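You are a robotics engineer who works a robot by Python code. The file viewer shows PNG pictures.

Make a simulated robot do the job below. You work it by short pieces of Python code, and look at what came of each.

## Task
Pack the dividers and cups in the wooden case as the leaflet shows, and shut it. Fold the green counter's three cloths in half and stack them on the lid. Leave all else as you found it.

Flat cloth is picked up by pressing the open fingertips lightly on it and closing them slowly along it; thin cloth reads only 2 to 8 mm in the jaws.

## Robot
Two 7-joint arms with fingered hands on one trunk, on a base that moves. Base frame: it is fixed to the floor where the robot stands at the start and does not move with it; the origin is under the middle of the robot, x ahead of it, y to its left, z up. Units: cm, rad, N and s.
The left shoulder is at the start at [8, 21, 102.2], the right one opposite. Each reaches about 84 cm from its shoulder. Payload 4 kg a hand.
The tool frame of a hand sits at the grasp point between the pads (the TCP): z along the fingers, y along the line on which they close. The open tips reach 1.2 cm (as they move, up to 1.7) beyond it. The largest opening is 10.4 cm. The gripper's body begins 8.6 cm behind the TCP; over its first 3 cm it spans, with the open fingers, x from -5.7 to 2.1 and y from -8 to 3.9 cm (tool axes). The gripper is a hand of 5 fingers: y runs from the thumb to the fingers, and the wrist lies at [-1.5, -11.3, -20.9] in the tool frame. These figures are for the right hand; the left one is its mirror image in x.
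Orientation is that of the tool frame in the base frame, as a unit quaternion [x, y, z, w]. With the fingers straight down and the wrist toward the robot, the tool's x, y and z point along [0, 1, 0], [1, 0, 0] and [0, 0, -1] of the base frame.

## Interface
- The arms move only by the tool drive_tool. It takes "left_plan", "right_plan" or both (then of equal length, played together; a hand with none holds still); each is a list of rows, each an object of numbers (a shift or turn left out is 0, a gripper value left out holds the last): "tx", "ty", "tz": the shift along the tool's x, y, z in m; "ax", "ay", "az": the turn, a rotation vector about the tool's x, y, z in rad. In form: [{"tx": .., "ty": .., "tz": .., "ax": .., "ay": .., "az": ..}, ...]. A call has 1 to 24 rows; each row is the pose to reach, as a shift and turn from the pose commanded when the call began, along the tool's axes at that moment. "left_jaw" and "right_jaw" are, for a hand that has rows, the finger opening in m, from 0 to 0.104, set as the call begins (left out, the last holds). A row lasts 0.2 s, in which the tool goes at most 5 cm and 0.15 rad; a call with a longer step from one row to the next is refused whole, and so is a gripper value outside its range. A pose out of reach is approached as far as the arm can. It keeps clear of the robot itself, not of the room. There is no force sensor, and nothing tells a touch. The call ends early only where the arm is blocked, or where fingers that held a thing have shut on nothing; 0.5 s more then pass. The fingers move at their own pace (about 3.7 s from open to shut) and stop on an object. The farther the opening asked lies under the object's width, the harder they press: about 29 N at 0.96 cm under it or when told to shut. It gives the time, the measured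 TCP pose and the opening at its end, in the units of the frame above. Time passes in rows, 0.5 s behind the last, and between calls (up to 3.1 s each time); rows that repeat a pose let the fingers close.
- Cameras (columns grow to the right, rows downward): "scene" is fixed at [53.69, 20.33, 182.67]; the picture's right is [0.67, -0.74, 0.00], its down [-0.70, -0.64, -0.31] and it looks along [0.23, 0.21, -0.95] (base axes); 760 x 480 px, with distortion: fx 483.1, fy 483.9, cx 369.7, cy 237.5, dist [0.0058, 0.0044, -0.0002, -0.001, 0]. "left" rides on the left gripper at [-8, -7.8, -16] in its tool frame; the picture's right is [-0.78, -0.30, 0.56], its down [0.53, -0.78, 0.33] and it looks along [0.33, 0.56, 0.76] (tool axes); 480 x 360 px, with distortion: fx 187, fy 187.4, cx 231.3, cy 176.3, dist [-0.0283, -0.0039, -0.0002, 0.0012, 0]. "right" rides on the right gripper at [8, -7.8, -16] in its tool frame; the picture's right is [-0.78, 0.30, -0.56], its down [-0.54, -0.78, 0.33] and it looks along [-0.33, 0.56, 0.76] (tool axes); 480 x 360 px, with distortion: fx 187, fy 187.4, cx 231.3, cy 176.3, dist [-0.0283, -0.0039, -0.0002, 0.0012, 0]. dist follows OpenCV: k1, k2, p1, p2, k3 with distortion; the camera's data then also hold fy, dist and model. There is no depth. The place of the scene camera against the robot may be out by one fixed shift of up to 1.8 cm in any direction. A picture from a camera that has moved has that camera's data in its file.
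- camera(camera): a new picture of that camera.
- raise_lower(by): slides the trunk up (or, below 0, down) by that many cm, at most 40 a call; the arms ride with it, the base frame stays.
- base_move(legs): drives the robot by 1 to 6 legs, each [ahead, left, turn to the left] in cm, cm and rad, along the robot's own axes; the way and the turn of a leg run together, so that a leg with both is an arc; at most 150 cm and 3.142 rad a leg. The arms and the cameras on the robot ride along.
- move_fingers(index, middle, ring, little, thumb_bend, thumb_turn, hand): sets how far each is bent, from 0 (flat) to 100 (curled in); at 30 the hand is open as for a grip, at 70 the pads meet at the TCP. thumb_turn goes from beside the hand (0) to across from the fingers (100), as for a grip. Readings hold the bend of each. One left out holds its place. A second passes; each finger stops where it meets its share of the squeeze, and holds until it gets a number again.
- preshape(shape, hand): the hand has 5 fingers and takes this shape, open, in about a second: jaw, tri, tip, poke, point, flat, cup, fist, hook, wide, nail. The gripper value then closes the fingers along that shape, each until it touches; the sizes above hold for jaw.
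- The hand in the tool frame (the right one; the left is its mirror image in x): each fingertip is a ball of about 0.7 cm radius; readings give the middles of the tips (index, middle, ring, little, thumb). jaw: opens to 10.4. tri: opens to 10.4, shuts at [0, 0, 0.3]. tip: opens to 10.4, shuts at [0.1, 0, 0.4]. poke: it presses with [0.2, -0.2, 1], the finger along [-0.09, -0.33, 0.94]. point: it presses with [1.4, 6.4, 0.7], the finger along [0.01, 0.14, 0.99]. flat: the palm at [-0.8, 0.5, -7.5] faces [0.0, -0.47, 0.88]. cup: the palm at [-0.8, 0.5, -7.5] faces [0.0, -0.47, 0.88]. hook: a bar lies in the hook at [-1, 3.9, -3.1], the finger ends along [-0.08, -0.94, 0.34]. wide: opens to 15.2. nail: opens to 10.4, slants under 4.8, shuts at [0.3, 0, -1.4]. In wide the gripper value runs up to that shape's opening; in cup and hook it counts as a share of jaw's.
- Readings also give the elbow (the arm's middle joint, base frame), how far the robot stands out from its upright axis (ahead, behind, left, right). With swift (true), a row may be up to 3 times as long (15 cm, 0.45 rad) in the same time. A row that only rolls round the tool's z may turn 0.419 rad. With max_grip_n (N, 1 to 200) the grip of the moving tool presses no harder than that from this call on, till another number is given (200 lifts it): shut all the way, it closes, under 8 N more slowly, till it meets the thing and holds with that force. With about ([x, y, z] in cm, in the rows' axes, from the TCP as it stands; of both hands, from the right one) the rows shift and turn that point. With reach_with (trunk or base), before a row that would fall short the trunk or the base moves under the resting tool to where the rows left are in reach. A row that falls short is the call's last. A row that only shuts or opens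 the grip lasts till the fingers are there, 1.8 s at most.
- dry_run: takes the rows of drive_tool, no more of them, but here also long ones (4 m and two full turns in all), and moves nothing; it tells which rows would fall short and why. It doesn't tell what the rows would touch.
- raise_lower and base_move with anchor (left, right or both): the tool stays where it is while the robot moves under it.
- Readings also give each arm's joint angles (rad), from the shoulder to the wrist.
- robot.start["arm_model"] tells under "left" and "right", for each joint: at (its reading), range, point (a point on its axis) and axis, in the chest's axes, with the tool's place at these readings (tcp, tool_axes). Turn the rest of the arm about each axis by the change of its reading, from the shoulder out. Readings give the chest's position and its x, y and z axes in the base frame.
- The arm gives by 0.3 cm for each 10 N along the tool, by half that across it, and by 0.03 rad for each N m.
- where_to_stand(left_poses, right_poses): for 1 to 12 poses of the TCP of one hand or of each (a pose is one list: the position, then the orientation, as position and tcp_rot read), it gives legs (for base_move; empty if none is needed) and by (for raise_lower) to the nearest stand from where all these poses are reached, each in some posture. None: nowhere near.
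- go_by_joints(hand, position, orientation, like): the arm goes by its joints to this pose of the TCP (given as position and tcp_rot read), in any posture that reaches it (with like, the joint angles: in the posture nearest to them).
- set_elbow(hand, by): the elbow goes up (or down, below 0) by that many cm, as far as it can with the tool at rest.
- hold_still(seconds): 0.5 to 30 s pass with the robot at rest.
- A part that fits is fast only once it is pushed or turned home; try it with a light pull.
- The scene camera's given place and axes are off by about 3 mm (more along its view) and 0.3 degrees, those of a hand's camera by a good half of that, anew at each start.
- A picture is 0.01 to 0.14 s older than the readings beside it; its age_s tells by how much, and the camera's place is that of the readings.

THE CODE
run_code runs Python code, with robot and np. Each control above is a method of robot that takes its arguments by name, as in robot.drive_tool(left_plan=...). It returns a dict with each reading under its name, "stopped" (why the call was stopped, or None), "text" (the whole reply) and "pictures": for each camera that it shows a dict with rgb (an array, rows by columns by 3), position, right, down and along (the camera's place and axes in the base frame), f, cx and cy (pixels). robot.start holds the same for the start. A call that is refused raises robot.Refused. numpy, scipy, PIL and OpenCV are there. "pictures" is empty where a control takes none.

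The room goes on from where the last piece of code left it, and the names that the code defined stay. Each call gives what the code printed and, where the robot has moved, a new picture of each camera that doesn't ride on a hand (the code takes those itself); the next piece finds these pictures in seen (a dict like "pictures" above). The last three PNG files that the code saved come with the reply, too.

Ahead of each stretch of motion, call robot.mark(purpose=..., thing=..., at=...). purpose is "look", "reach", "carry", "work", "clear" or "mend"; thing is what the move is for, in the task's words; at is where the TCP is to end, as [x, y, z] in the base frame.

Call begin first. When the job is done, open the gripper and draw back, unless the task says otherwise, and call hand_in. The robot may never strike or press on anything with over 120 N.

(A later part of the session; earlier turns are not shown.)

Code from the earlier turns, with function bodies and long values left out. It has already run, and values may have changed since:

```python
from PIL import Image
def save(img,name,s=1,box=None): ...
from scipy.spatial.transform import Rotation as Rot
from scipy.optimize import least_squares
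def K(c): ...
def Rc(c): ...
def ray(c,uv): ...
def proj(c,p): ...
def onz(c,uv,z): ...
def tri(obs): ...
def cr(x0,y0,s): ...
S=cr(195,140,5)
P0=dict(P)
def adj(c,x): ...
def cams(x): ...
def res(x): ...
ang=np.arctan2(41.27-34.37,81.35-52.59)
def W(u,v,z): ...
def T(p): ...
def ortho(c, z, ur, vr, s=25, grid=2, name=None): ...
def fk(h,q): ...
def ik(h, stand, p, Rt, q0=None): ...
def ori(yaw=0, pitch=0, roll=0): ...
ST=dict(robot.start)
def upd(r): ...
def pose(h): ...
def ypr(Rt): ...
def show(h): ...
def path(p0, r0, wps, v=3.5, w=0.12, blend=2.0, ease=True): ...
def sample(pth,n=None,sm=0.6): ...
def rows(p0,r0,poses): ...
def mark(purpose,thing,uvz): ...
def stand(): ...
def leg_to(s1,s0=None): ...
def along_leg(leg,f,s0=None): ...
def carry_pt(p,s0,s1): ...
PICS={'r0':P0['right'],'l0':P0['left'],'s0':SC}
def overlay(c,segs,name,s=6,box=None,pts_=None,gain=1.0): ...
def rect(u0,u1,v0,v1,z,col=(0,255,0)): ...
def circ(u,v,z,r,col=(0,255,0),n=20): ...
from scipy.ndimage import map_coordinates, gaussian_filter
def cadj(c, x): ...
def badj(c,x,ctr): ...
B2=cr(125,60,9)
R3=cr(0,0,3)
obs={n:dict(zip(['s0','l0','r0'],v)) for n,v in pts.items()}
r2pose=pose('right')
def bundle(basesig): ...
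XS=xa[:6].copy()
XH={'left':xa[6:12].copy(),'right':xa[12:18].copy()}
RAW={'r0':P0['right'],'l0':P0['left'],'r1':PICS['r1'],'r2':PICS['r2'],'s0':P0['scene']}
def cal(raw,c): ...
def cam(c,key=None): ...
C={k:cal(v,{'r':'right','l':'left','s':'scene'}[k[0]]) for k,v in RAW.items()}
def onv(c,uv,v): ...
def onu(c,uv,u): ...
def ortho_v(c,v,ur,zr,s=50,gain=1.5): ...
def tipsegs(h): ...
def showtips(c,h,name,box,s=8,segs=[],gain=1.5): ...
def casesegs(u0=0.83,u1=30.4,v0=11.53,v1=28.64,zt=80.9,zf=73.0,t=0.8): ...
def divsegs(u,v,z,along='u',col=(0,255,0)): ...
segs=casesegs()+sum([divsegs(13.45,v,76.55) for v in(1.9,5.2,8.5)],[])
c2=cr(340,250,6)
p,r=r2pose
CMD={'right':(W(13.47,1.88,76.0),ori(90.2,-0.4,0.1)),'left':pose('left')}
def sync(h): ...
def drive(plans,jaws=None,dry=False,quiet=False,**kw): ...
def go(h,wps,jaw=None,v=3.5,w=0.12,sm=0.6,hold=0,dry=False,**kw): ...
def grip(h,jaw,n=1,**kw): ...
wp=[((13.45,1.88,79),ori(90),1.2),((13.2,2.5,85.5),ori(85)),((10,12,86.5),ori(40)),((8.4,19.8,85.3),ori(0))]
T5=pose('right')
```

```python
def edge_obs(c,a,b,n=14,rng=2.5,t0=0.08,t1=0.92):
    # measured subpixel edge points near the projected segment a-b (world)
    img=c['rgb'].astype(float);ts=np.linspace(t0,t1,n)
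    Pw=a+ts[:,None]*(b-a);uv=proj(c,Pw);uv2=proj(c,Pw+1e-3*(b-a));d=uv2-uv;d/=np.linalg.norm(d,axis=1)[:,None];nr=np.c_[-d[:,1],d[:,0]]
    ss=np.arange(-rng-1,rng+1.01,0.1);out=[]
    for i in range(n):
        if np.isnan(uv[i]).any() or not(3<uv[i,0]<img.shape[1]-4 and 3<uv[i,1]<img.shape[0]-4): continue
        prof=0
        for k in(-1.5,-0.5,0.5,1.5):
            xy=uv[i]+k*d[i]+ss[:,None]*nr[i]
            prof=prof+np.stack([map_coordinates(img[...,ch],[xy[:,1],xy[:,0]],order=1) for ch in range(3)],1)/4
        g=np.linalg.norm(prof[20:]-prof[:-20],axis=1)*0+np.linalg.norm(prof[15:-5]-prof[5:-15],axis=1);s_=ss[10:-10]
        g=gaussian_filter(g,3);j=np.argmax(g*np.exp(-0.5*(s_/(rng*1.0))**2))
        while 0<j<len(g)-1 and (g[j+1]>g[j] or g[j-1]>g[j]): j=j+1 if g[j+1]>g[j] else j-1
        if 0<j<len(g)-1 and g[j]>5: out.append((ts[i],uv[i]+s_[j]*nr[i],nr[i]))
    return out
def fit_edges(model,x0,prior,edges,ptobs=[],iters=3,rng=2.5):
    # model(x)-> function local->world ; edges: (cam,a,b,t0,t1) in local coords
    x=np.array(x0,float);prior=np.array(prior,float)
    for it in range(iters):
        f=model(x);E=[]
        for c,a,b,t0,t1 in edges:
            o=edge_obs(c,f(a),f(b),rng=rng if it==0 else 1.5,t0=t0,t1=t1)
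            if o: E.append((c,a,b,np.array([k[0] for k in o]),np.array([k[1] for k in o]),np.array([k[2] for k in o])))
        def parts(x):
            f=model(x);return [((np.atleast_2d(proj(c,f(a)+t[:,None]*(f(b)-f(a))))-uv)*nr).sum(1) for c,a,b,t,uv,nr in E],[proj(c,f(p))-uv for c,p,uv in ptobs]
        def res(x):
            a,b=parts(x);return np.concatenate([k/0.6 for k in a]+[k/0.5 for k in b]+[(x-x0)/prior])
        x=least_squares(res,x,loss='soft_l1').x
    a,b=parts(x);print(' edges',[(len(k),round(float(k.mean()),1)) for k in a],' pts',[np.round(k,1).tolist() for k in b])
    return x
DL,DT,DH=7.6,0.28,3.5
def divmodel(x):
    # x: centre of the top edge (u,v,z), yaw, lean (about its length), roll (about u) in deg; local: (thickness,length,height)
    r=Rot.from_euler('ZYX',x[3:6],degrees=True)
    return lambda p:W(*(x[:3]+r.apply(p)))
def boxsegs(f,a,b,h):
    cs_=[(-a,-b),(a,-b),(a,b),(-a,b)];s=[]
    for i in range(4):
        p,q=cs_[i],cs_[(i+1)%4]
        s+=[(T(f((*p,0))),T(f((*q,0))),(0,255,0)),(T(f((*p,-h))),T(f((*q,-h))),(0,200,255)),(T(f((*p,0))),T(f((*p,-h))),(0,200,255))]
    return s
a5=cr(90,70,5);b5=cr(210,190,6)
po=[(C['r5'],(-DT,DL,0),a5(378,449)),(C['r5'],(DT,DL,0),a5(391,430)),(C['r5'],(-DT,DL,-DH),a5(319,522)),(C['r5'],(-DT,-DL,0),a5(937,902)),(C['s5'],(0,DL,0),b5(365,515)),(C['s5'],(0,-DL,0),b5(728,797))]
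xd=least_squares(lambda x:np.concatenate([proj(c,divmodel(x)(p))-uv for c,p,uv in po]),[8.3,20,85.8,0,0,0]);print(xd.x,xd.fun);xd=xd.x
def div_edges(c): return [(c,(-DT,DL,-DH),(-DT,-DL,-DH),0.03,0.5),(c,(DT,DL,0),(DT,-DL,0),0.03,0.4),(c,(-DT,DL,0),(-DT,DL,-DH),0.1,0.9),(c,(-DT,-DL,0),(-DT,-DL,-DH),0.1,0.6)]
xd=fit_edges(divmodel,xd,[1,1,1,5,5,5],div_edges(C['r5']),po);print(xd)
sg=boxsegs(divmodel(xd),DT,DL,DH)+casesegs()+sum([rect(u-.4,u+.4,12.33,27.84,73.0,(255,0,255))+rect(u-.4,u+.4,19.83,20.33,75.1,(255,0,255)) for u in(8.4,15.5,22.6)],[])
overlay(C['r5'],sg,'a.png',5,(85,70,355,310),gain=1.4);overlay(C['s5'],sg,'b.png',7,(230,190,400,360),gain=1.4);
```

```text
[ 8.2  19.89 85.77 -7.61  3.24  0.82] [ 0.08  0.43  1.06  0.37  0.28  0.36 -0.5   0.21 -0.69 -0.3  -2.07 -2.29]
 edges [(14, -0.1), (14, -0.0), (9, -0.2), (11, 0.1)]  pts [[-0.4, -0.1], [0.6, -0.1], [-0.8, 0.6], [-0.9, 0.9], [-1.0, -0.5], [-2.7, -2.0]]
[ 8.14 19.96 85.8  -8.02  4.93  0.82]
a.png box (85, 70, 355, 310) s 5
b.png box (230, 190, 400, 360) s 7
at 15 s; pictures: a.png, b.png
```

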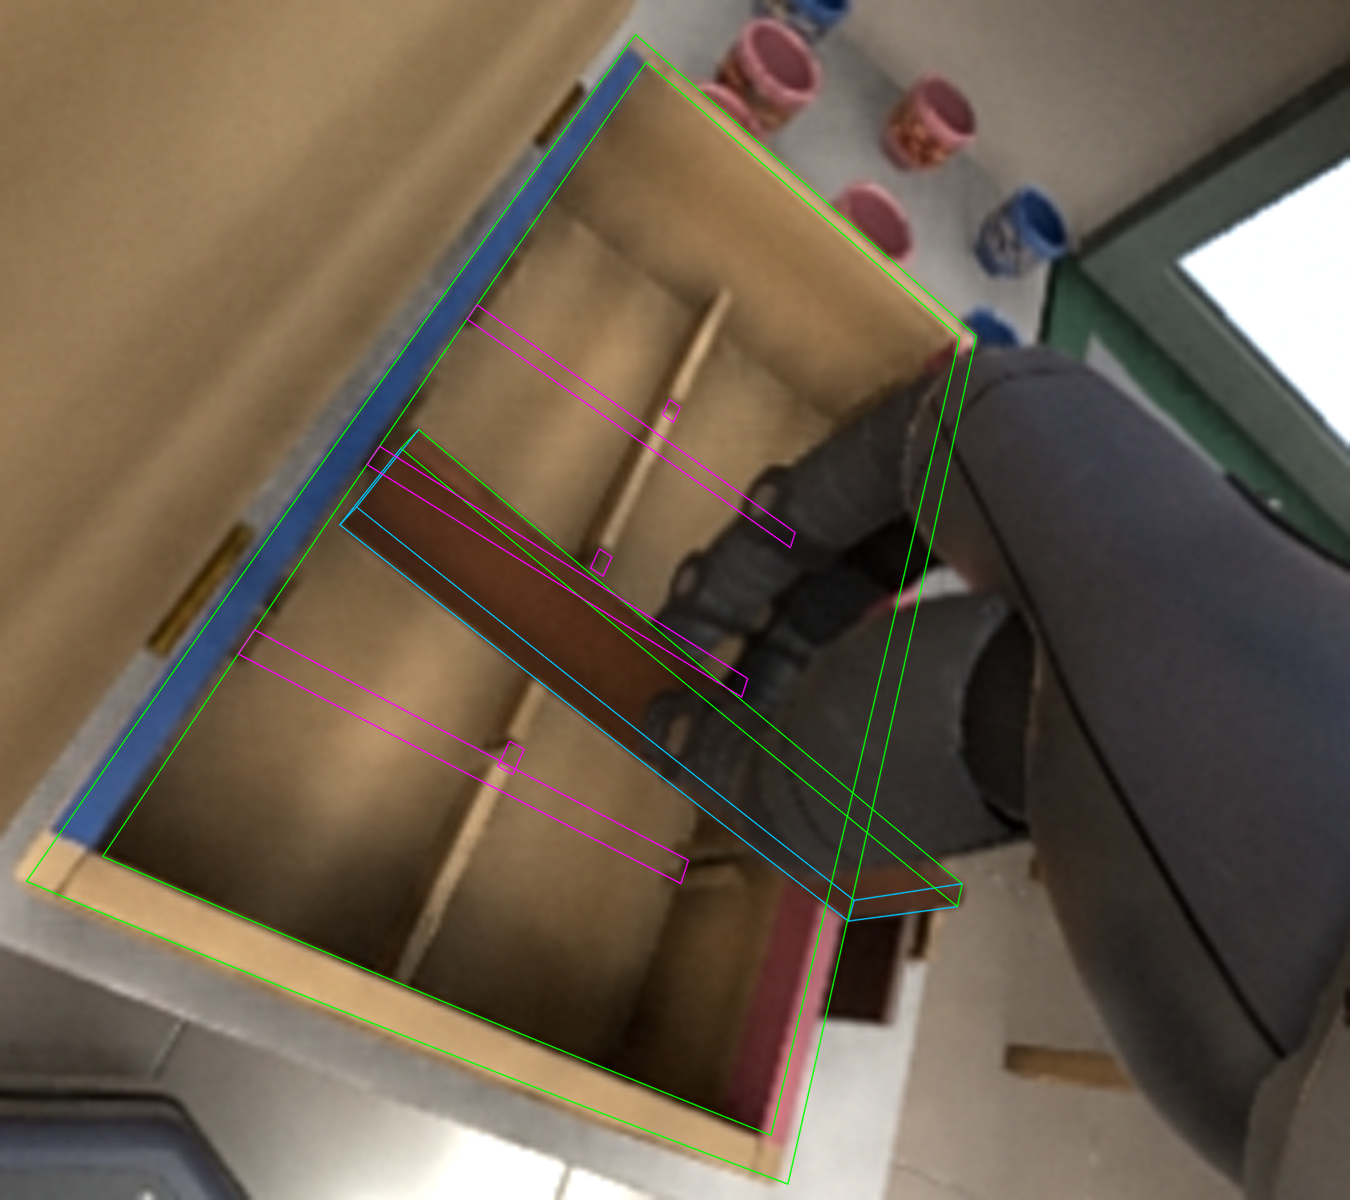

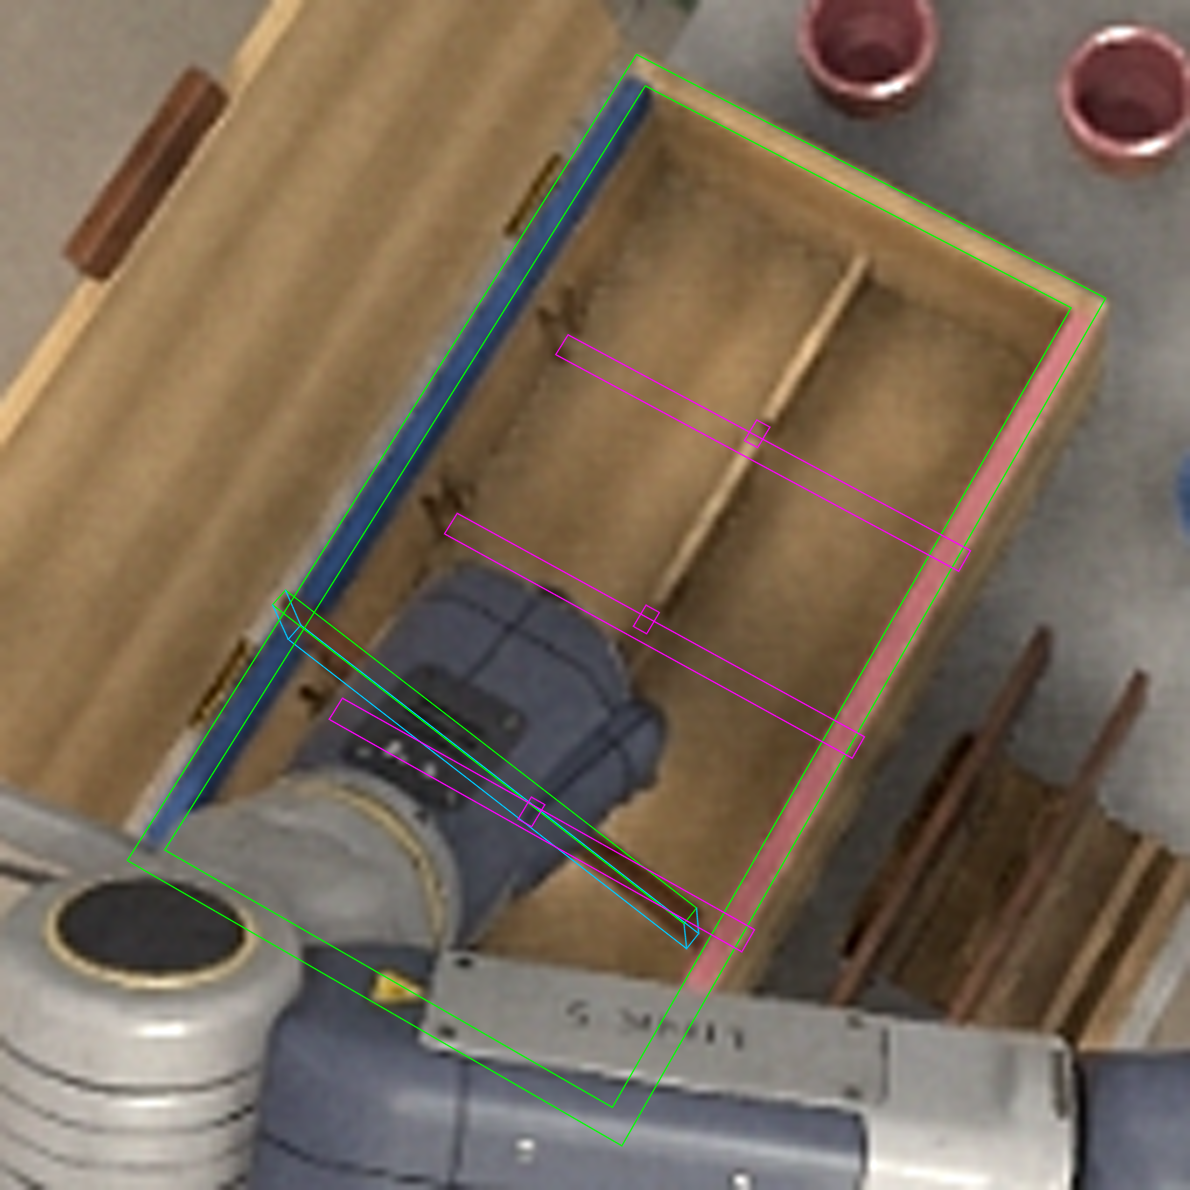

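```python
CP0=dict(uc=15.6,vc=20.1,yaw=0,hl=14.78,hw=8.55,zt=80.9,t=0.8,so=8.45,si=7.72,sz=79.25,zf=73.0,ztab=72.0,tu=-0.39,tv=-0.12)
CPS=dict(uc=1,vc=1,yaw=1,hl=.3,hw=.3,zt=.5,t=.1,so=.3,si=.3,sz=.5,zf=.3,ztab=.3,tu=1,tv=1)
def case_edges(P):
    r=Rot.from_euler('z',P['yaw'],degrees=True);f=lambda a,b,z:W(*(np.array([P['uc'],P['vc'],0])+r.apply([a,b,z])))
    hl,hw,zt,t,so,si,sz=[P[k] for k in('hl','hw','zt','t','so','si','sz')];il=hl-t
    return {'no':(f(-hl,-hw,zt),f(-hl,hw,zt)),'ni':(f(-il,-si,zt),f(-il,si,zt)),'fo':(f(hl,-hw,zt),f(hl,hw,zt)),
     'bo':(f(-il,so,zt),f(il,so,zt)),'bl':(f(-il,si,sz),f(il,si,sz)),'po':(f(-il,-so,zt),f(il,-so,zt)),'pi':(f(-il,-si,zt),f(il,-si,zt)),'pl':(f(-il,-si,sz),f(il,-si,sz)),
     'nr':(f(-hl,-hw,zt),f(-hl,-hw,P['ztab'])),'br':(f(-hl,-hw,P['ztab']),f(hl,-hw,P['ztab'])),
     'tn':(W(P['tu'],P['tv'],P['ztab']),W(P['tu'],P['tv']+30,P['ztab'])),'tr':(W(P['tu'],P['tv'],P['ztab']),W(P['tu']+50,P['tv'],P['ztab']))}
VIS={'s0':{'ni':(.1,.9),'fo':(.05,.95),'bo':(.05,.95),'bl':(.05,.95),'po':(.05,.95),'pi':(.05,.95),'tn':(.03,.4),'tr':(.02,.3),'no':(.5,.95)},
 'r2':{'no':(.05,.95),'ni':(.05,.95),'bo':(.03,.7),'bl':(.03,.7),'po':(.03,.45),'pi':(.03,.45),'nr':(.1,.8),'tn':(.02,.3),'br':(.02,.2)},
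 'r3':{'no':(.05,.6),'ni':(.05,.6),'bl':(.2,.9),'po':(.03,.55),'pi':(.03,.55),'nr':(.05,.8),'tn':(.02,.4),'br':(.02,.15)},
 'r4':{'no':(.05,.6),'ni':(.05,.6),'bl':(.2,.9),'po':(.03,.55),'pi':(.03,.55),'nr':(.05,.8),'tn':(.02,.4),'br':(.02,.15)},
 'r5':{'no':(.05,.95),'ni':(.05,.95),'fo':(.05,.9),'bo':(.03,.95),'bl':(.03,.95),'po':(.01,.15),'pi':(.01,.15),'pl':(.01,.2),'tn':(.02,.95),'tr':(.01,.1)},
 'l0':{'fo':(.1,.9),'po':(.05,.95),'pi':(.05,.95),'tr':(.02,.15)}}
def big_bundle(iters=3):
    keys=list(VIS)+['r0'];ck=list(CP0);names=[n for n in obs if n not in('green','clothA','ledgeL','gap1','lidF')];nk=len(keys);o1=18+6*nk;o2=o1+len(ck)
    def un(x):
        cs={}
        for i,k in enumerate(keys):
            cs[k]=adj(RAW[k],x[:6]) if k[0]=='s' else cadj(cadj(RAW[k],x[6:12] if k[0]=='l' else x[12:18]),x[18+6*i:24+6*i])
        return cs,dict(zip(ck,x[o1:o2]))
    xp=np.r_[np.zeros(o1),[CP0[k] for k in ck]];sg=np.r_[[1]*3,[.004]*3,([.15]*3+[.003]*3)*2,([.05]*3+[.0012]*3)*nk,[CPS[k] for k in ck]]
    x=xp.copy();x[:6]=XS;x[6:12]=XH['left'];x[12:18]=XH['right'];cs,_=un(x)
    x=np.concatenate([x]+[tri([(cs[k],uv) for k,uv in obs[n].items() if uv])[0] for n in names])
    for it in range(iters):
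        cs,Pm=un(x);ce=case_edges(Pm);E=[]
        for k in VIS:
            for e,(t0,t1) in VIS[k].items():
                o=edge_obs(cs[k],*ce[e],n=8,rng=2 if it==0 else 1.5,t0=t0,t1=t1)
                if len(o)>2:E.append((k,e,*[np.array([q[i] for q in o]) for i in range(3)]))
        def parts(x):
            cs,Pm=un(x);ce=case_edges(Pm)
            a=[((proj(cs[k],ce[e][0]+t[:,None]*(ce[e][1]-ce[e][0]))-uv)*nr).sum(1) for k,e,t,uv,nr in E]
            b=[proj(cs[k],x[o2+3*j:o2+3*j+3])-uv for j,n in enumerate(names) for k,uv in obs[n].items() if uv]
            return a,b
        def res(x):
            a,b=parts(x);return np.concatenate([k/0.5 for k in a]+[k/0.5 for k in b]+[(x[:o2]-xp)/sg])
        x=least_squares(res,x,loss='soft_l1',max_nfev=12,x_scale=np.r_[sg,np.ones(3*len(names))*.3]).x
    a,b=parts(x);print([(e[0],e[1],round(float(k.mean()),1)) for e,k in zip(E,a)])
    cs,Pm=un(x);np.set_printoptions(precision=4);print(x[:o1].reshape(-1,6));np.set_printoptions(precision=2);print({k:round(float(v),2) for k,v in Pm.items()})
    for j,n in enumerate(names):print(n,T(x[o2+3*j:o2+3*j+3]))
    return x,cs,Pm
xB,CB,CP=big_bundle()
```

```text
[('s0', 'ni', -0.0), ('s0', 'fo', 0.0), ('s0', 'bo', -0.3), ('s0', 'bl', 0.3), ('s0', 'po', -0.0), ('s0', 'pi', 0.1), ('s0', 'tn', -0.0), ('s0', 'tr', -0.1), ('s0', 'no', 0.1), ('r2', 'no', 0.0), ('r2', 'ni', -0.0), ('r2', 'bo', 0.0), ('r2', 'bl', 0.0), ('r2', 'po', -0.1), ('r2', 'pi', 0.2), ('r2', 'nr', 0.1), ('r2', 'tn', 0.1), ('r2', 'br', -0.1), ('r3', 'no', -0.1), ('r3', 'ni', 0.1), ('r3', 'bl', -0.0), ('r3', 'po', -0.3), ('r3', 'pi', 0.3), ('r3', 'nr', -0.1), ('r3', 'tn', -0.0), ('r3', 'br', 0.1), ('r4', 'no', -0.1), ('r4', 'ni', 0.1), ('r4', 'bl', -0.1), ('r4', 'po', -0.3), ('r4', 'pi', 0.3), ('r4', 'nr', -0.0), ('r4',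 'tn', -0.1), ('r4', 'br', 0.1), ('r5', 'no', 0.2), ('r5', 'ni', -0.1), ('r5', 'fo', -0.0), ('r5', 'bo', -0.6), ('r5', 'bl', 0.1), ('r5', 'po', 0.3), ('r5', 'pi', -0.3), ('r5', 'pl', -0.0), ('r5', 'tn', -0.0), ('r5', 'tr', 0.1), ('l0', 'fo', 0.0), ('l0', 'po', -0.0), ('l0', 'pi', -0.0), ('l0', 'tr', -0.0)]
[[-0.7511  0.2936 -1.2612  0.0006  0.0005  0.0022]
 [ 0.0361  0.0164 -0.0867 -0.0006  0.0009 -0.0002]
 [ 0.0513  0.2263 -0.0452  0.0002  0.0022 -0.0045]
 [-0.     -0.      0.      0.     -0.      0.    ]
 [-0.0041 -0.0106  0.0219  0.0002  0.0002  0.0003]
 [ 0.0062  0.0084 -0.0033 -0.0001 -0.     -0.0001]
 [ 0.0046  0.0182 -0.0043 -0.      0.0001 -0.0002]
 [-0.0039  0.0154 -0.0167 -0.0004 -0.0001 -0.0015]
 [ 0.0039  0.0018 -0.0085 -0.0001  0.0001 -0.    ]
 [ 0.0025 -0.0167 -0.0015  0.0003  0.      0.0006]]
{'uc': 15.59, 'vc': 20.13, 'yaw': -0.18, 'hl': 14.85, 'hw': 8.53, 'zt': 80.82, 't': 0.78, 'so': 8.65, 'si': 7.77, 'sz': 79.13, 'zf': 73.0, 'ztab': 71.94, 'tu': -0.47, 'tv': -0.14}
tablecorner [-0.36 -0.1  71.93]
d3near [ 5.85  1.94 76.48]
d3far [21.13  1.98 76.41]
d2near [ 5.88  5.18 76.68]
d2far [21.14  5.34 76.33]
d1near [ 5.94  8.54 76.49]
d1far [21.04  8.6  76.5 ]
cupB [28.23  5.03 76.14]
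caseNR [ 0.82 11.56 80.93]
caseFR [30.4  11.61 80.79]
clothB [ 26.5  -28.65  72.36]
clothC [51.49 -4.66 72.7 ]
clothD [ 51.66 -29.78  72.48]
caseNL [ 0.82 28.72 81.01]
at 15 s; pictures: none, as the robot has not moved
```

```python
XS=xB[:6].copy();XH['left']=xB[6:12].copy();XH['right']=xB[12:18].copy()
C={k:cal(v,{'r':'right','l':'left','s':'scene'}[k[0]]) for k,v in RAW.items()}
DL=7.63
def div_edges2(c,s): return div_edges(c)+([(s,(DT,DL,0),(DT,-DL,0),0.8,0.97),(s,(-DT,DL,-DH),(-DT,-DL,-DH),0.8,0.97),(s,(DT,DL,0),(DT,-DL,0),0.06,0.14)] if s else [])
po=[(CB['r5'],(-DT,DL,0),a5(378,449)),(CB['r5'],(DT,DL,0),a5(391,430)),(CB['r5'],(-DT,DL,-DH),a5(319,522)),(CB['r5'],(-DT,-DL,0),a5(937,902)),(C['s5'],(0,DL,0),b5(365,515))]
xd=fit_edges(divmodel,xd,[1,1,1,5,5,5],div_edges2(CB['r5'],C['s5']),po);print(xd)
def casesegs():
    f=lambda a,b,z:tuple(np.array([CP['uc'],CP['vc'],0])+Rot.from_euler('z',CP['yaw'],degrees=True).apply([a,b,z]))
    s=[]
    def rc(u0,u1,v0,v1,z,col):
        p=[f(u0,v0,z),f(u1,v0,z),f(u1,v1,z),f(u0,v1,z)];return [(p[i],p[(i+1)%4],col) for i in range(4)]
    il=CP['hl']-CP['t'];si=CP['si']
    s+=rc(-il,il,-si,si,CP['zt'],(0,255,0))
    for u in(-7.05,0,7.05): s+=rc(u-.4,u+.4,-si,si,73,(255,0,255))+rc(u-.4,u+.4,-.25,.25,75.1,(255,0,255))
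    return s
sg=boxsegs(divmodel(xd),DT,DL,DH)+casesegs()
overlay(CB['r5'],sg,'a.png',8,(120,120,290,270),gain=1.6);overlay(C['s5'],sg,'b.png',12,(255,250,355,340),gain=1.6)
Image.fromarray(np.vstack([ortho_v(CB['r3'],27.55,(4,27),(73,80),s=55),ortho_v(CB['r2'],19.88,(4,27),(71,78),s=55)])).save('c.png')
```

```text
edges [(14, -0.3), (14, 0.1), (9, -0.1), (10, 0.1), (14, -0.3), (14, 0.4), (14, 0.1)]  pts [[-0.7, -0.1], [0.3, -0.1], [-0.7, 0.4], [-0.8, 0.9], [-0.3, -0.2]]
[ 8.14 19.87 85.79 -7.87  4.56  0.45]
a.png box (120, 120, 290, 270) s 8
b.png box (255, 250, 355, 340) s 12
at 15 s; pictures: a.png, b.png, c.png
```

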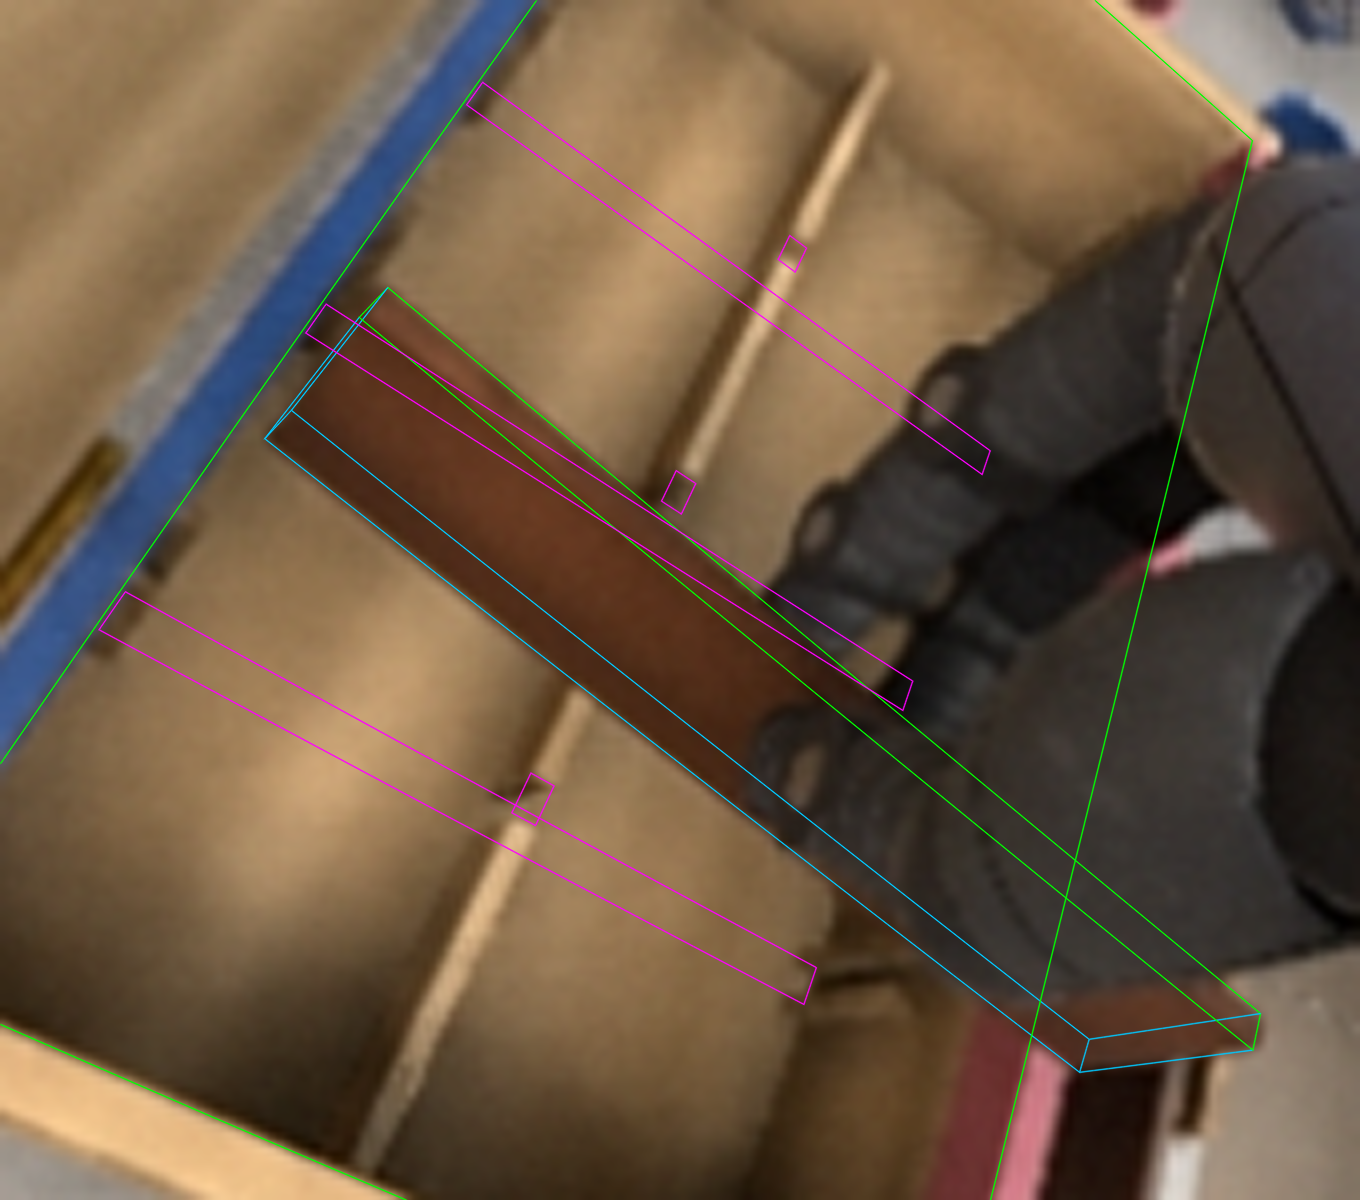

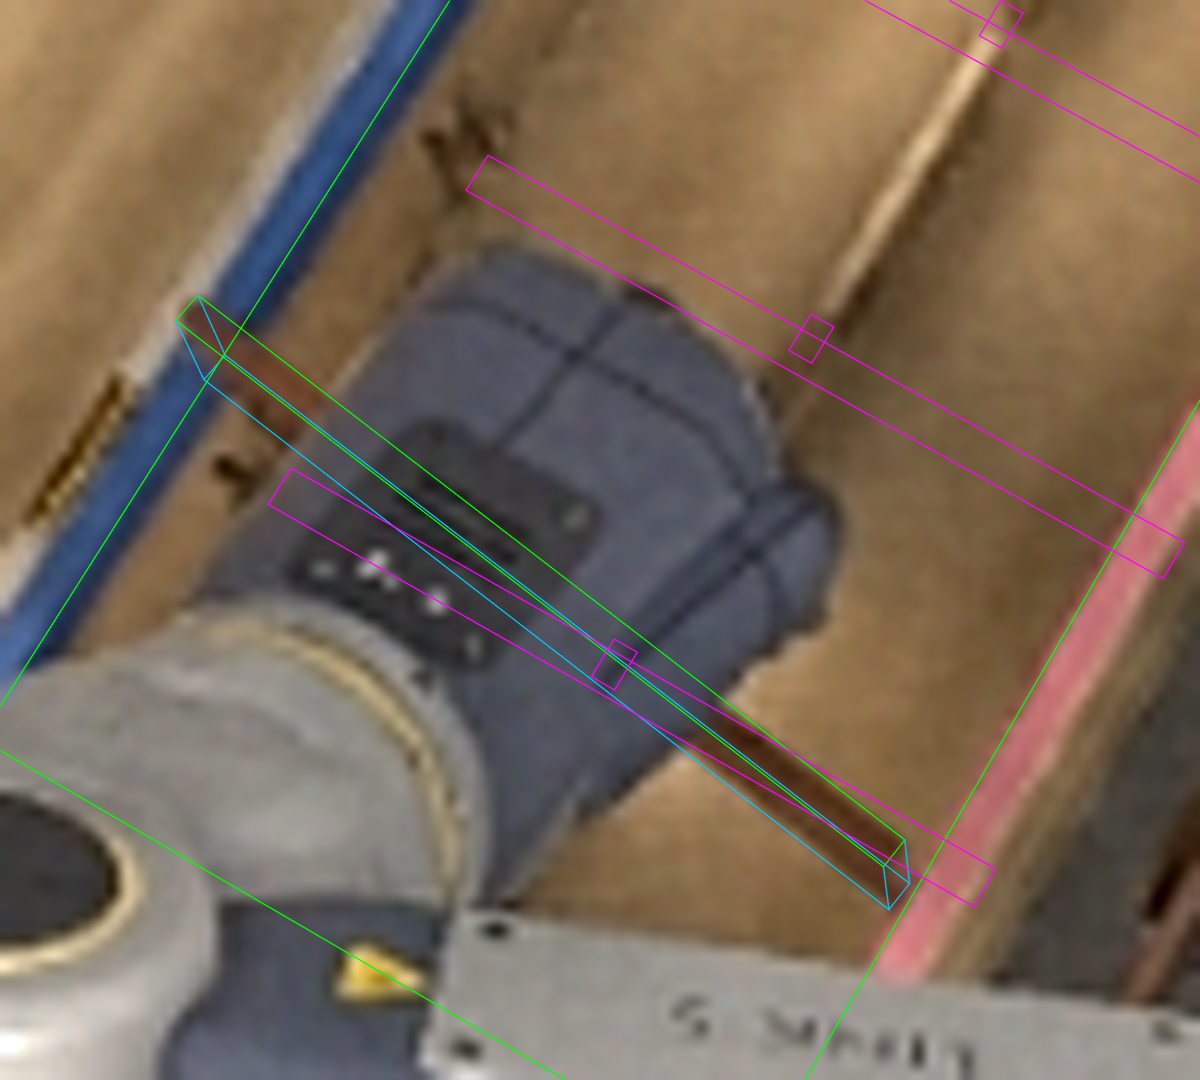

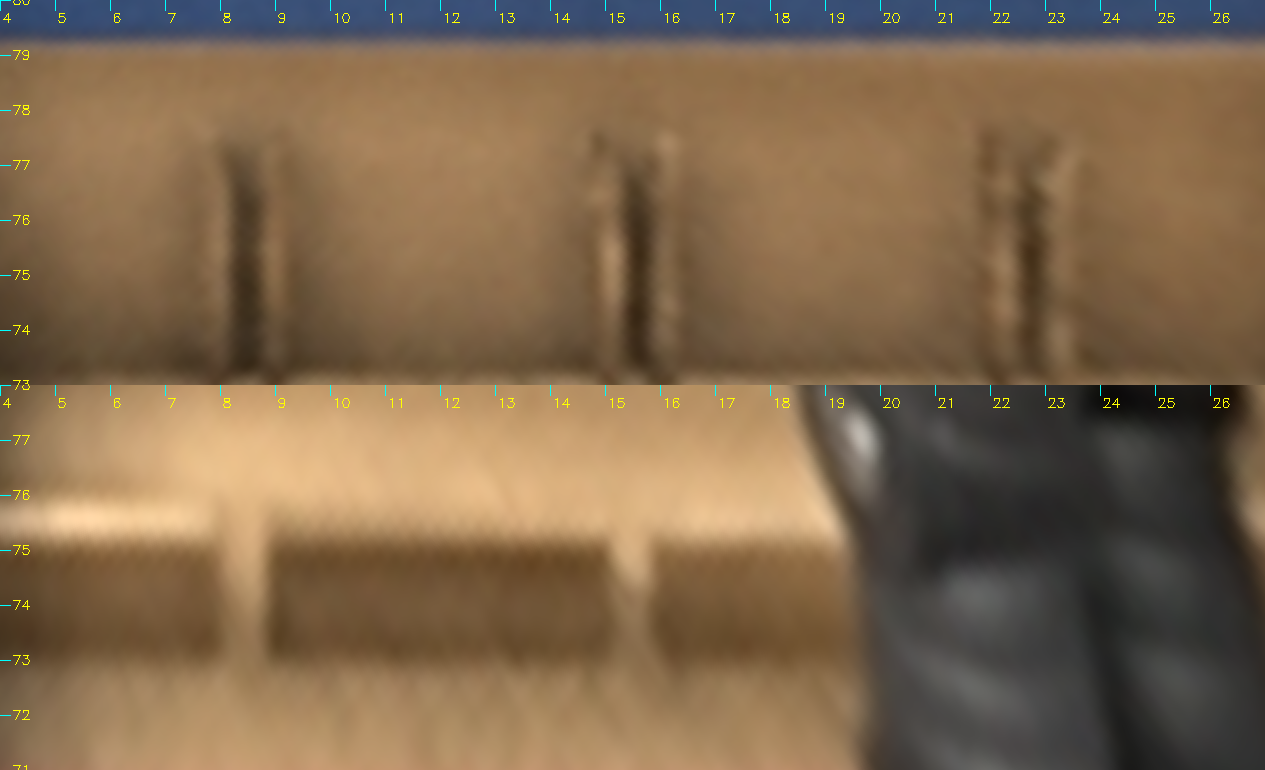

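```python
RT=Rot.from_euler('z',ang)
def inhand(h,xd,tp=None):
    p,r=tp or pose(h);ro=RT*Rot.from_euler('ZYX',xd[3:6],degrees=True)
    return r.inv().apply(W(*xd[:3])-p),r.inv()*ro
def hand_for(ih,xd):
    ro=RT*Rot.from_euler('ZYX',xd[3:6],degrees=True);r=ro*ih[1].inv()
    return tuple(T(W(*xd[:3])-r.apply(ih[0]))),r
def obj_now(h,ih):
    p,r=pose(h);return np.r_[T(p+r.apply(ih[0])),(RT.inv()*r*ih[1]).as_euler('ZYX',degrees=True)]
ih=inhand('right',xd,T5);print(ih[0])
SLOT=[8.47,15.56,22.66]
w1=hand_for(ih,[8.45,20.14,85.0,-7,2,0]);w2=hand_for(ih,[8.47,20.14,83.6,-5,0,0]);w3=hand_for(ih,[8.47,20.14,81.5,-0.2,0,0])
print(w3[0],ypr(w3[1]))
mark('carry','first divider',(8.47,20.1,76.1))
go('right',[w1,w2,w3],v=1.0,w=0.05,hold=1)
def check_div(ih,key,scene=True):
    c=cam('right','r'+key);s=cam('scene','s'+key);x0=obj_now('right',ih);print('pred',x0)
    x=fit_edges(divmodel,x0,[.3,.3,.3,3,3,3],div_edges2(c,s if scene else None));print('fit ',x,'bottom',T(divmodel(x)((0,DL,-DH))),T(divmodel(x)((0,-DL,-DH))))
    sg=boxsegs(divmodel(x),DT,DL,DH)+casesegs()
    overlay(c,sg,'a.png',7,(120,120,310,280),gain=1.6)
    q=proj(s,W(*x[:3])).astype(int);overlay(s,sg,'b.png',11,(q[0]-50,q[1]-40,q[0]+50,q[1]+40),gain=1.6)
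    return x
xd=check_div(ih,'6')
```

```text
[ 0.1  -0.15 -0.47]
(np.float64(8.671529115382773), np.float64(20.050051103518626), np.float64(81.04337381805)) [ 7.57  4.74 -1.42]
right uvz [ 8.59 20.02 81.04] ypr [ 7.54  4.48 -1.66] gap 0.08 elbow [  9.    -9.37 105.2 ] q [0.531, 1.665, -1.672, 2.206, 0.895, -1.663, 1.843] t 16.4
   err [-0.08 -0.03 -0.  ] [ 0.27 -0.24  0.02]
pred [ 8.39 20.11 81.5  -0.25  0.23 -0.27]
 edges [(3, 0.2), (2, -0.3), (1, -0.0), (14, 0.0), (14, -0.0), (14, 0.0)]  pts []
fit  [ 8.53 20.13 80.63 -0.69 -2.39  3.02] bottom [ 8.75 27.94 77.54] [ 8.6  12.7  76.74]
a.png box (120, 120, 310, 280) s 7
b.png box (np.int64(252), np.int64(260), np.int64(352), np.int64(340)) s 11
at 16 s; pictures: scene, a.png, b.png
```

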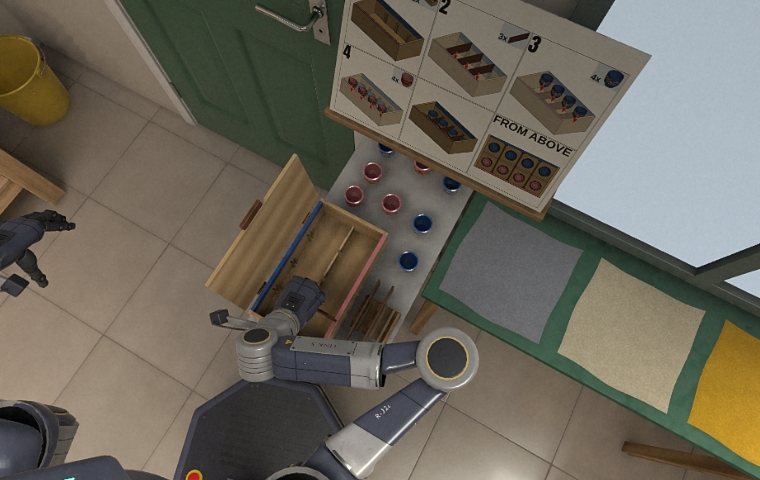

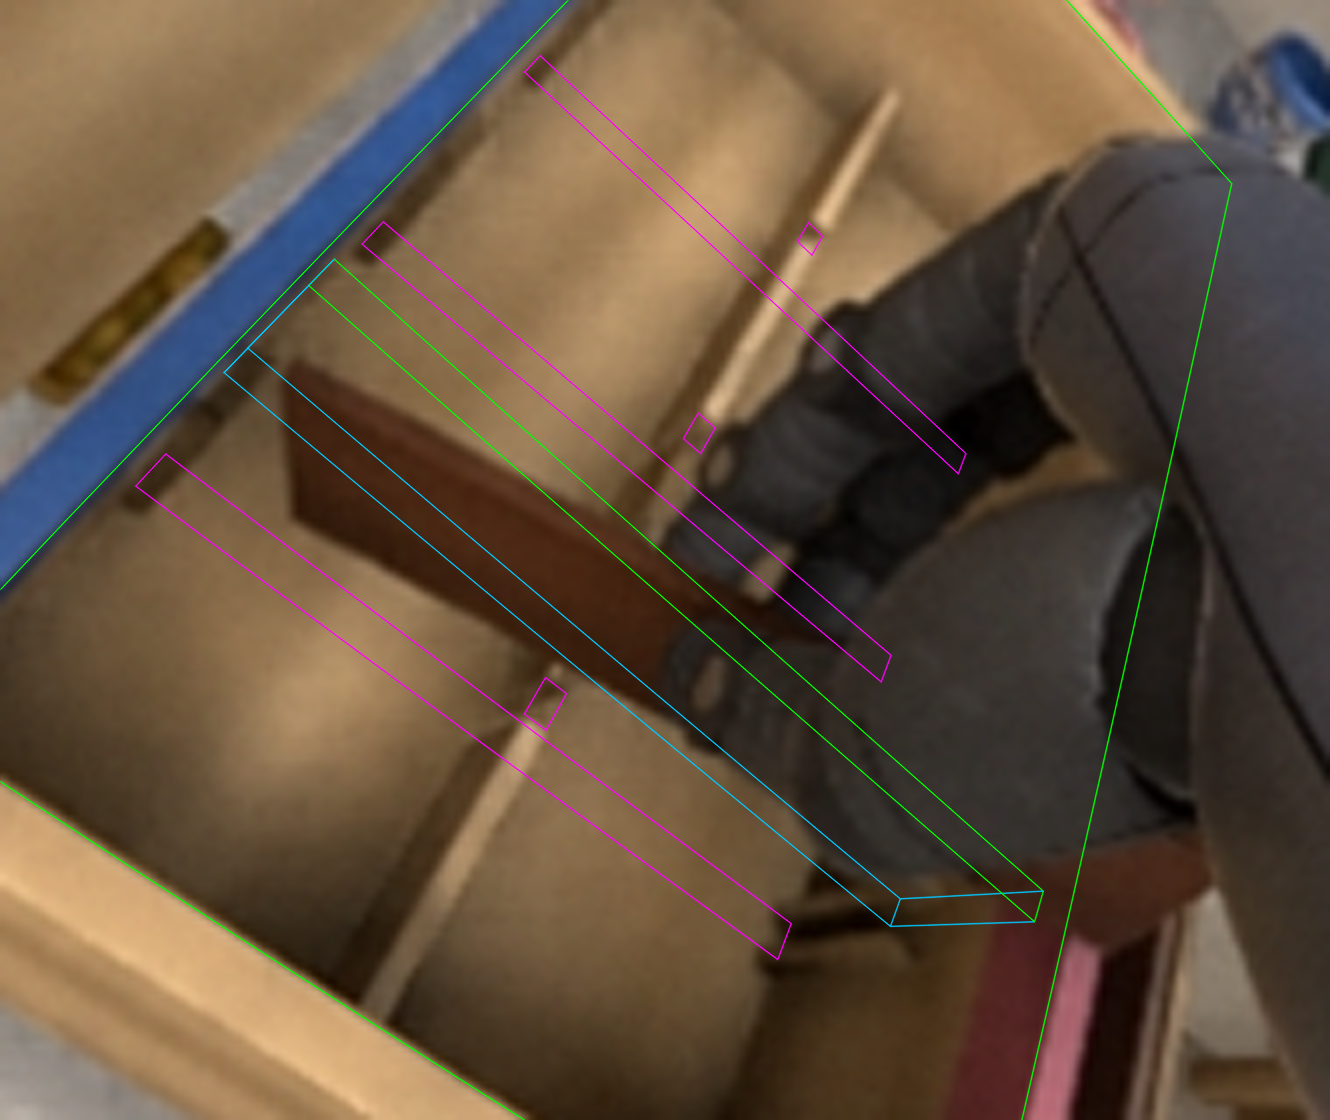

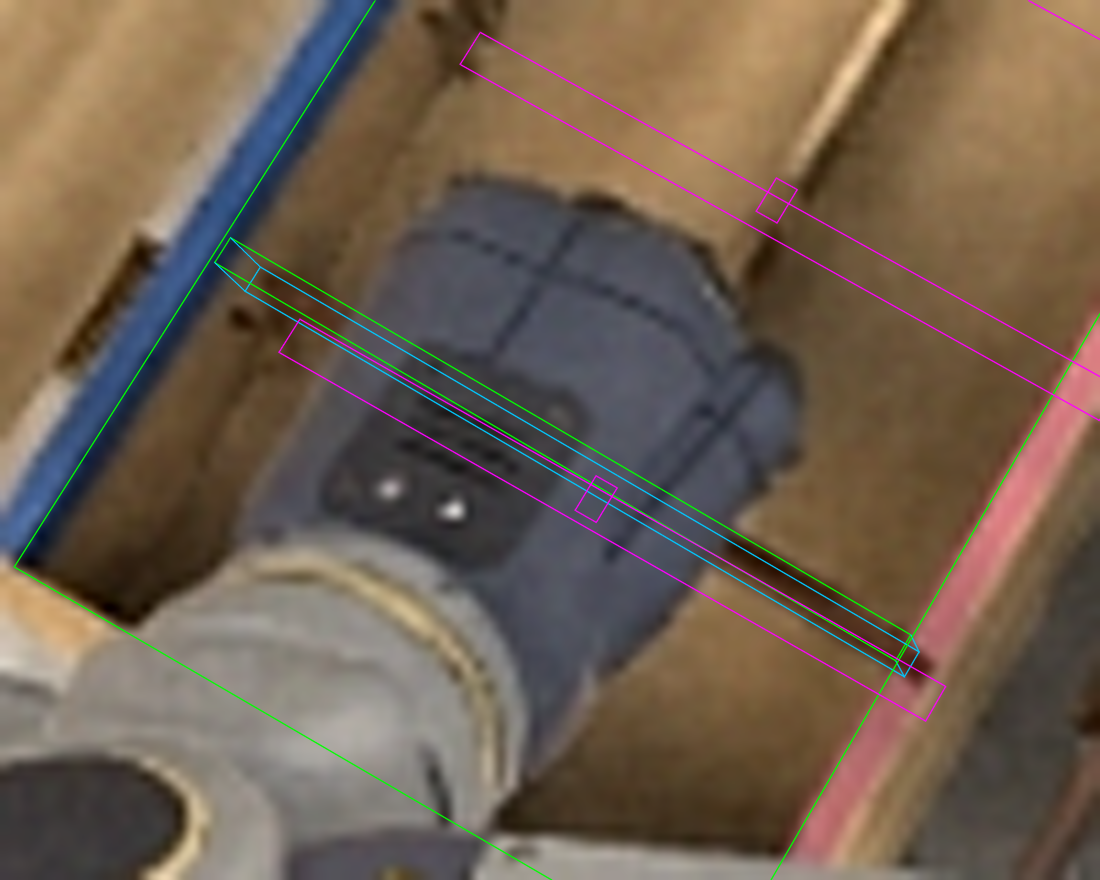

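```python
C['r6']=cal(RAW['r6'],'right');C['s6']=cal(RAW['s6'],'scene');T6=pose('right')
a6=cr(120,120,7);b6=cr(252,260,11)
po=[(C['r6'],(DT,DL,0),a6(297,360)),(C['r6'],(-DT,DL,0),a6(283,385)),(C['r6'],(-DT,DL,-DH),a6(294,518)),(C['r6'],(-DT,-DL,-DH),a6(1100,951)),(C['s6'],(0,-DL,-DH),b6(928,670))]
def divmodelL(x):
    r=Rot.from_euler('ZYX',x[3:6],degrees=True);s=np.array([1,x[6]/DL,x[7]/DH])
    return lambda p:W(*(x[:3]+r.apply(np.array(p)*s)))
x6=least_squares(lambda x:np.r_[np.concatenate([proj(c,divmodel(x)(p))-uv for c,p,uv in po]),(x-[8.4,20.3,81.5,0,0,-22])/[1,1,1,5,5,10]],[8.4,20.3,81.5,0,0,-22]).x;print(x6)
ed=[(C['r6'],(-DT,DL,-DH),(-DT,-DL,-DH),0.03,0.42),(C['r6'],(DT,DL,0),(DT,-DL,0),0.03,0.38),(C['r6'],(-DT,DL,0),(-DT,DL,-DH),0.1,0.9),(C['r6'],(-DT,-DL,0),(-DT,-DL,-DH),0.4,0.9),(C['r6'],(-DT,DL,-DH),(-DT,-DL,-DH),0.93,0.99),
 (C['s6'],(DT,DL,0),(DT,-DL,0),0.85,0.97),(C['s6'],(-DT,DL,-DH),(-DT,-DL,-DH),0.8,0.94)]
x6L=fit_edges(divmodelL,np.r_[x6,DL,DH],[1,1,1,5,5,5,.15,.15],ed,po);print(x6L)
f=divmodelL(x6L);print('corners',[T(f(p)) for p in[(0,DL,0),(0,DL,-DH),(0,-DL,0),(0,-DL,-DH)]])
sg=boxsegs(f,DT,DL,DH)+casesegs()
overlay(C['r6'],sg,'a.png',7,(120,120,310,280),gain=1.6);overlay(C['s6'],sg,'b.png',11,(252,260,352,340),gain=1.6)
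def case_check(c,vis):
    ce=case_edges(CP)
    for e,(t0,t1) in vis.items():
        o=edge_obs(c,*ce[e],n=8,rng=2.5,t0=t0,t1=t1)
        print(e,np.round([ (uv-proj(c,ce[e][0]+t*(ce[e][1]-ce[e][0])))@nr for t,uv,nr in o],1))
case_check(C['r6'],{'ni':(.1,.9),'bl':(.05,.9),'bo':(.05,.9),'pi':(.02,.15),'po':(.02,.15),'pl':(.02,.15)})
case_check(C['s6'],{'fo':(.1,.9),'bo':(.1,.9),'pi':(.3,.9),'po':(.3,.9)})
print(ST['right_fingertips'])
```

```text
[  8.57  20.26  81.16  -2.41  -0.94 -24.78]
 edges [(14, -0.1), (13, 0.1), (14, -0.0), (12, 0.1), (10, 0.0), (14, -0.1), (14, 0.0)]  pts [[0.8, -0.1], [-0.6, -0.1], [-0.2, 0.2], [1.0, 0.7], [-0.2, 0.1]]
[  8.39  20.3   81.54  -1.52  -2.44 -24.67   7.62   3.82]
corners [array([ 8.7 , 27.22, 78.36]), array([ 8.81, 25.62, 74.89]), array([ 8.07, 13.38, 84.72]), array([ 8.17, 11.78, 81.24])]
a.png box (120, 120, 310, 280) s 7
b.png box (252, 260, 352, 340) s 11
ni [0.2 0.2 0.4 0.2 0.2 0.4 0.2 0.3]
bl [-1.5 -0.3 -1.4 -0.9 -0.3 -0.8 -0.5 -0.7]
bo [ 1.9  0.   1.7  1.7  1.4  1.1 -0.3  0.7]
pi [0.6 0.7 0.7 0.7 0.7 0.7 0.7 0.8]
po [-0.3 -0.2 -0.3 -0.2  0.1  0.1  0.1  0.1]
pl [0. 0.]
fo [ 0.   0.  -0.   0.   0.   0.   0.  -0.1]
bo [ 0.3 -0.2  0.2  0.4  0.5  0.3 -1.2  0.3]
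pi [-0.1 -0.1 -0.1 -0.1 -0.1 -0.1 -0.1 -0.1]
po [0.2 0.1 0.  0.  0.  0.  0.1 0.1]
[[0.91, 0.81, 0.41], [-0.98, 0.55, 0.26], [-2.49, -0.42, -6.51], [-3.7, -0.61, -7.04], [0.03, -0.83, 0.29]]
at 16 s; pictures: a.png, b.png
```

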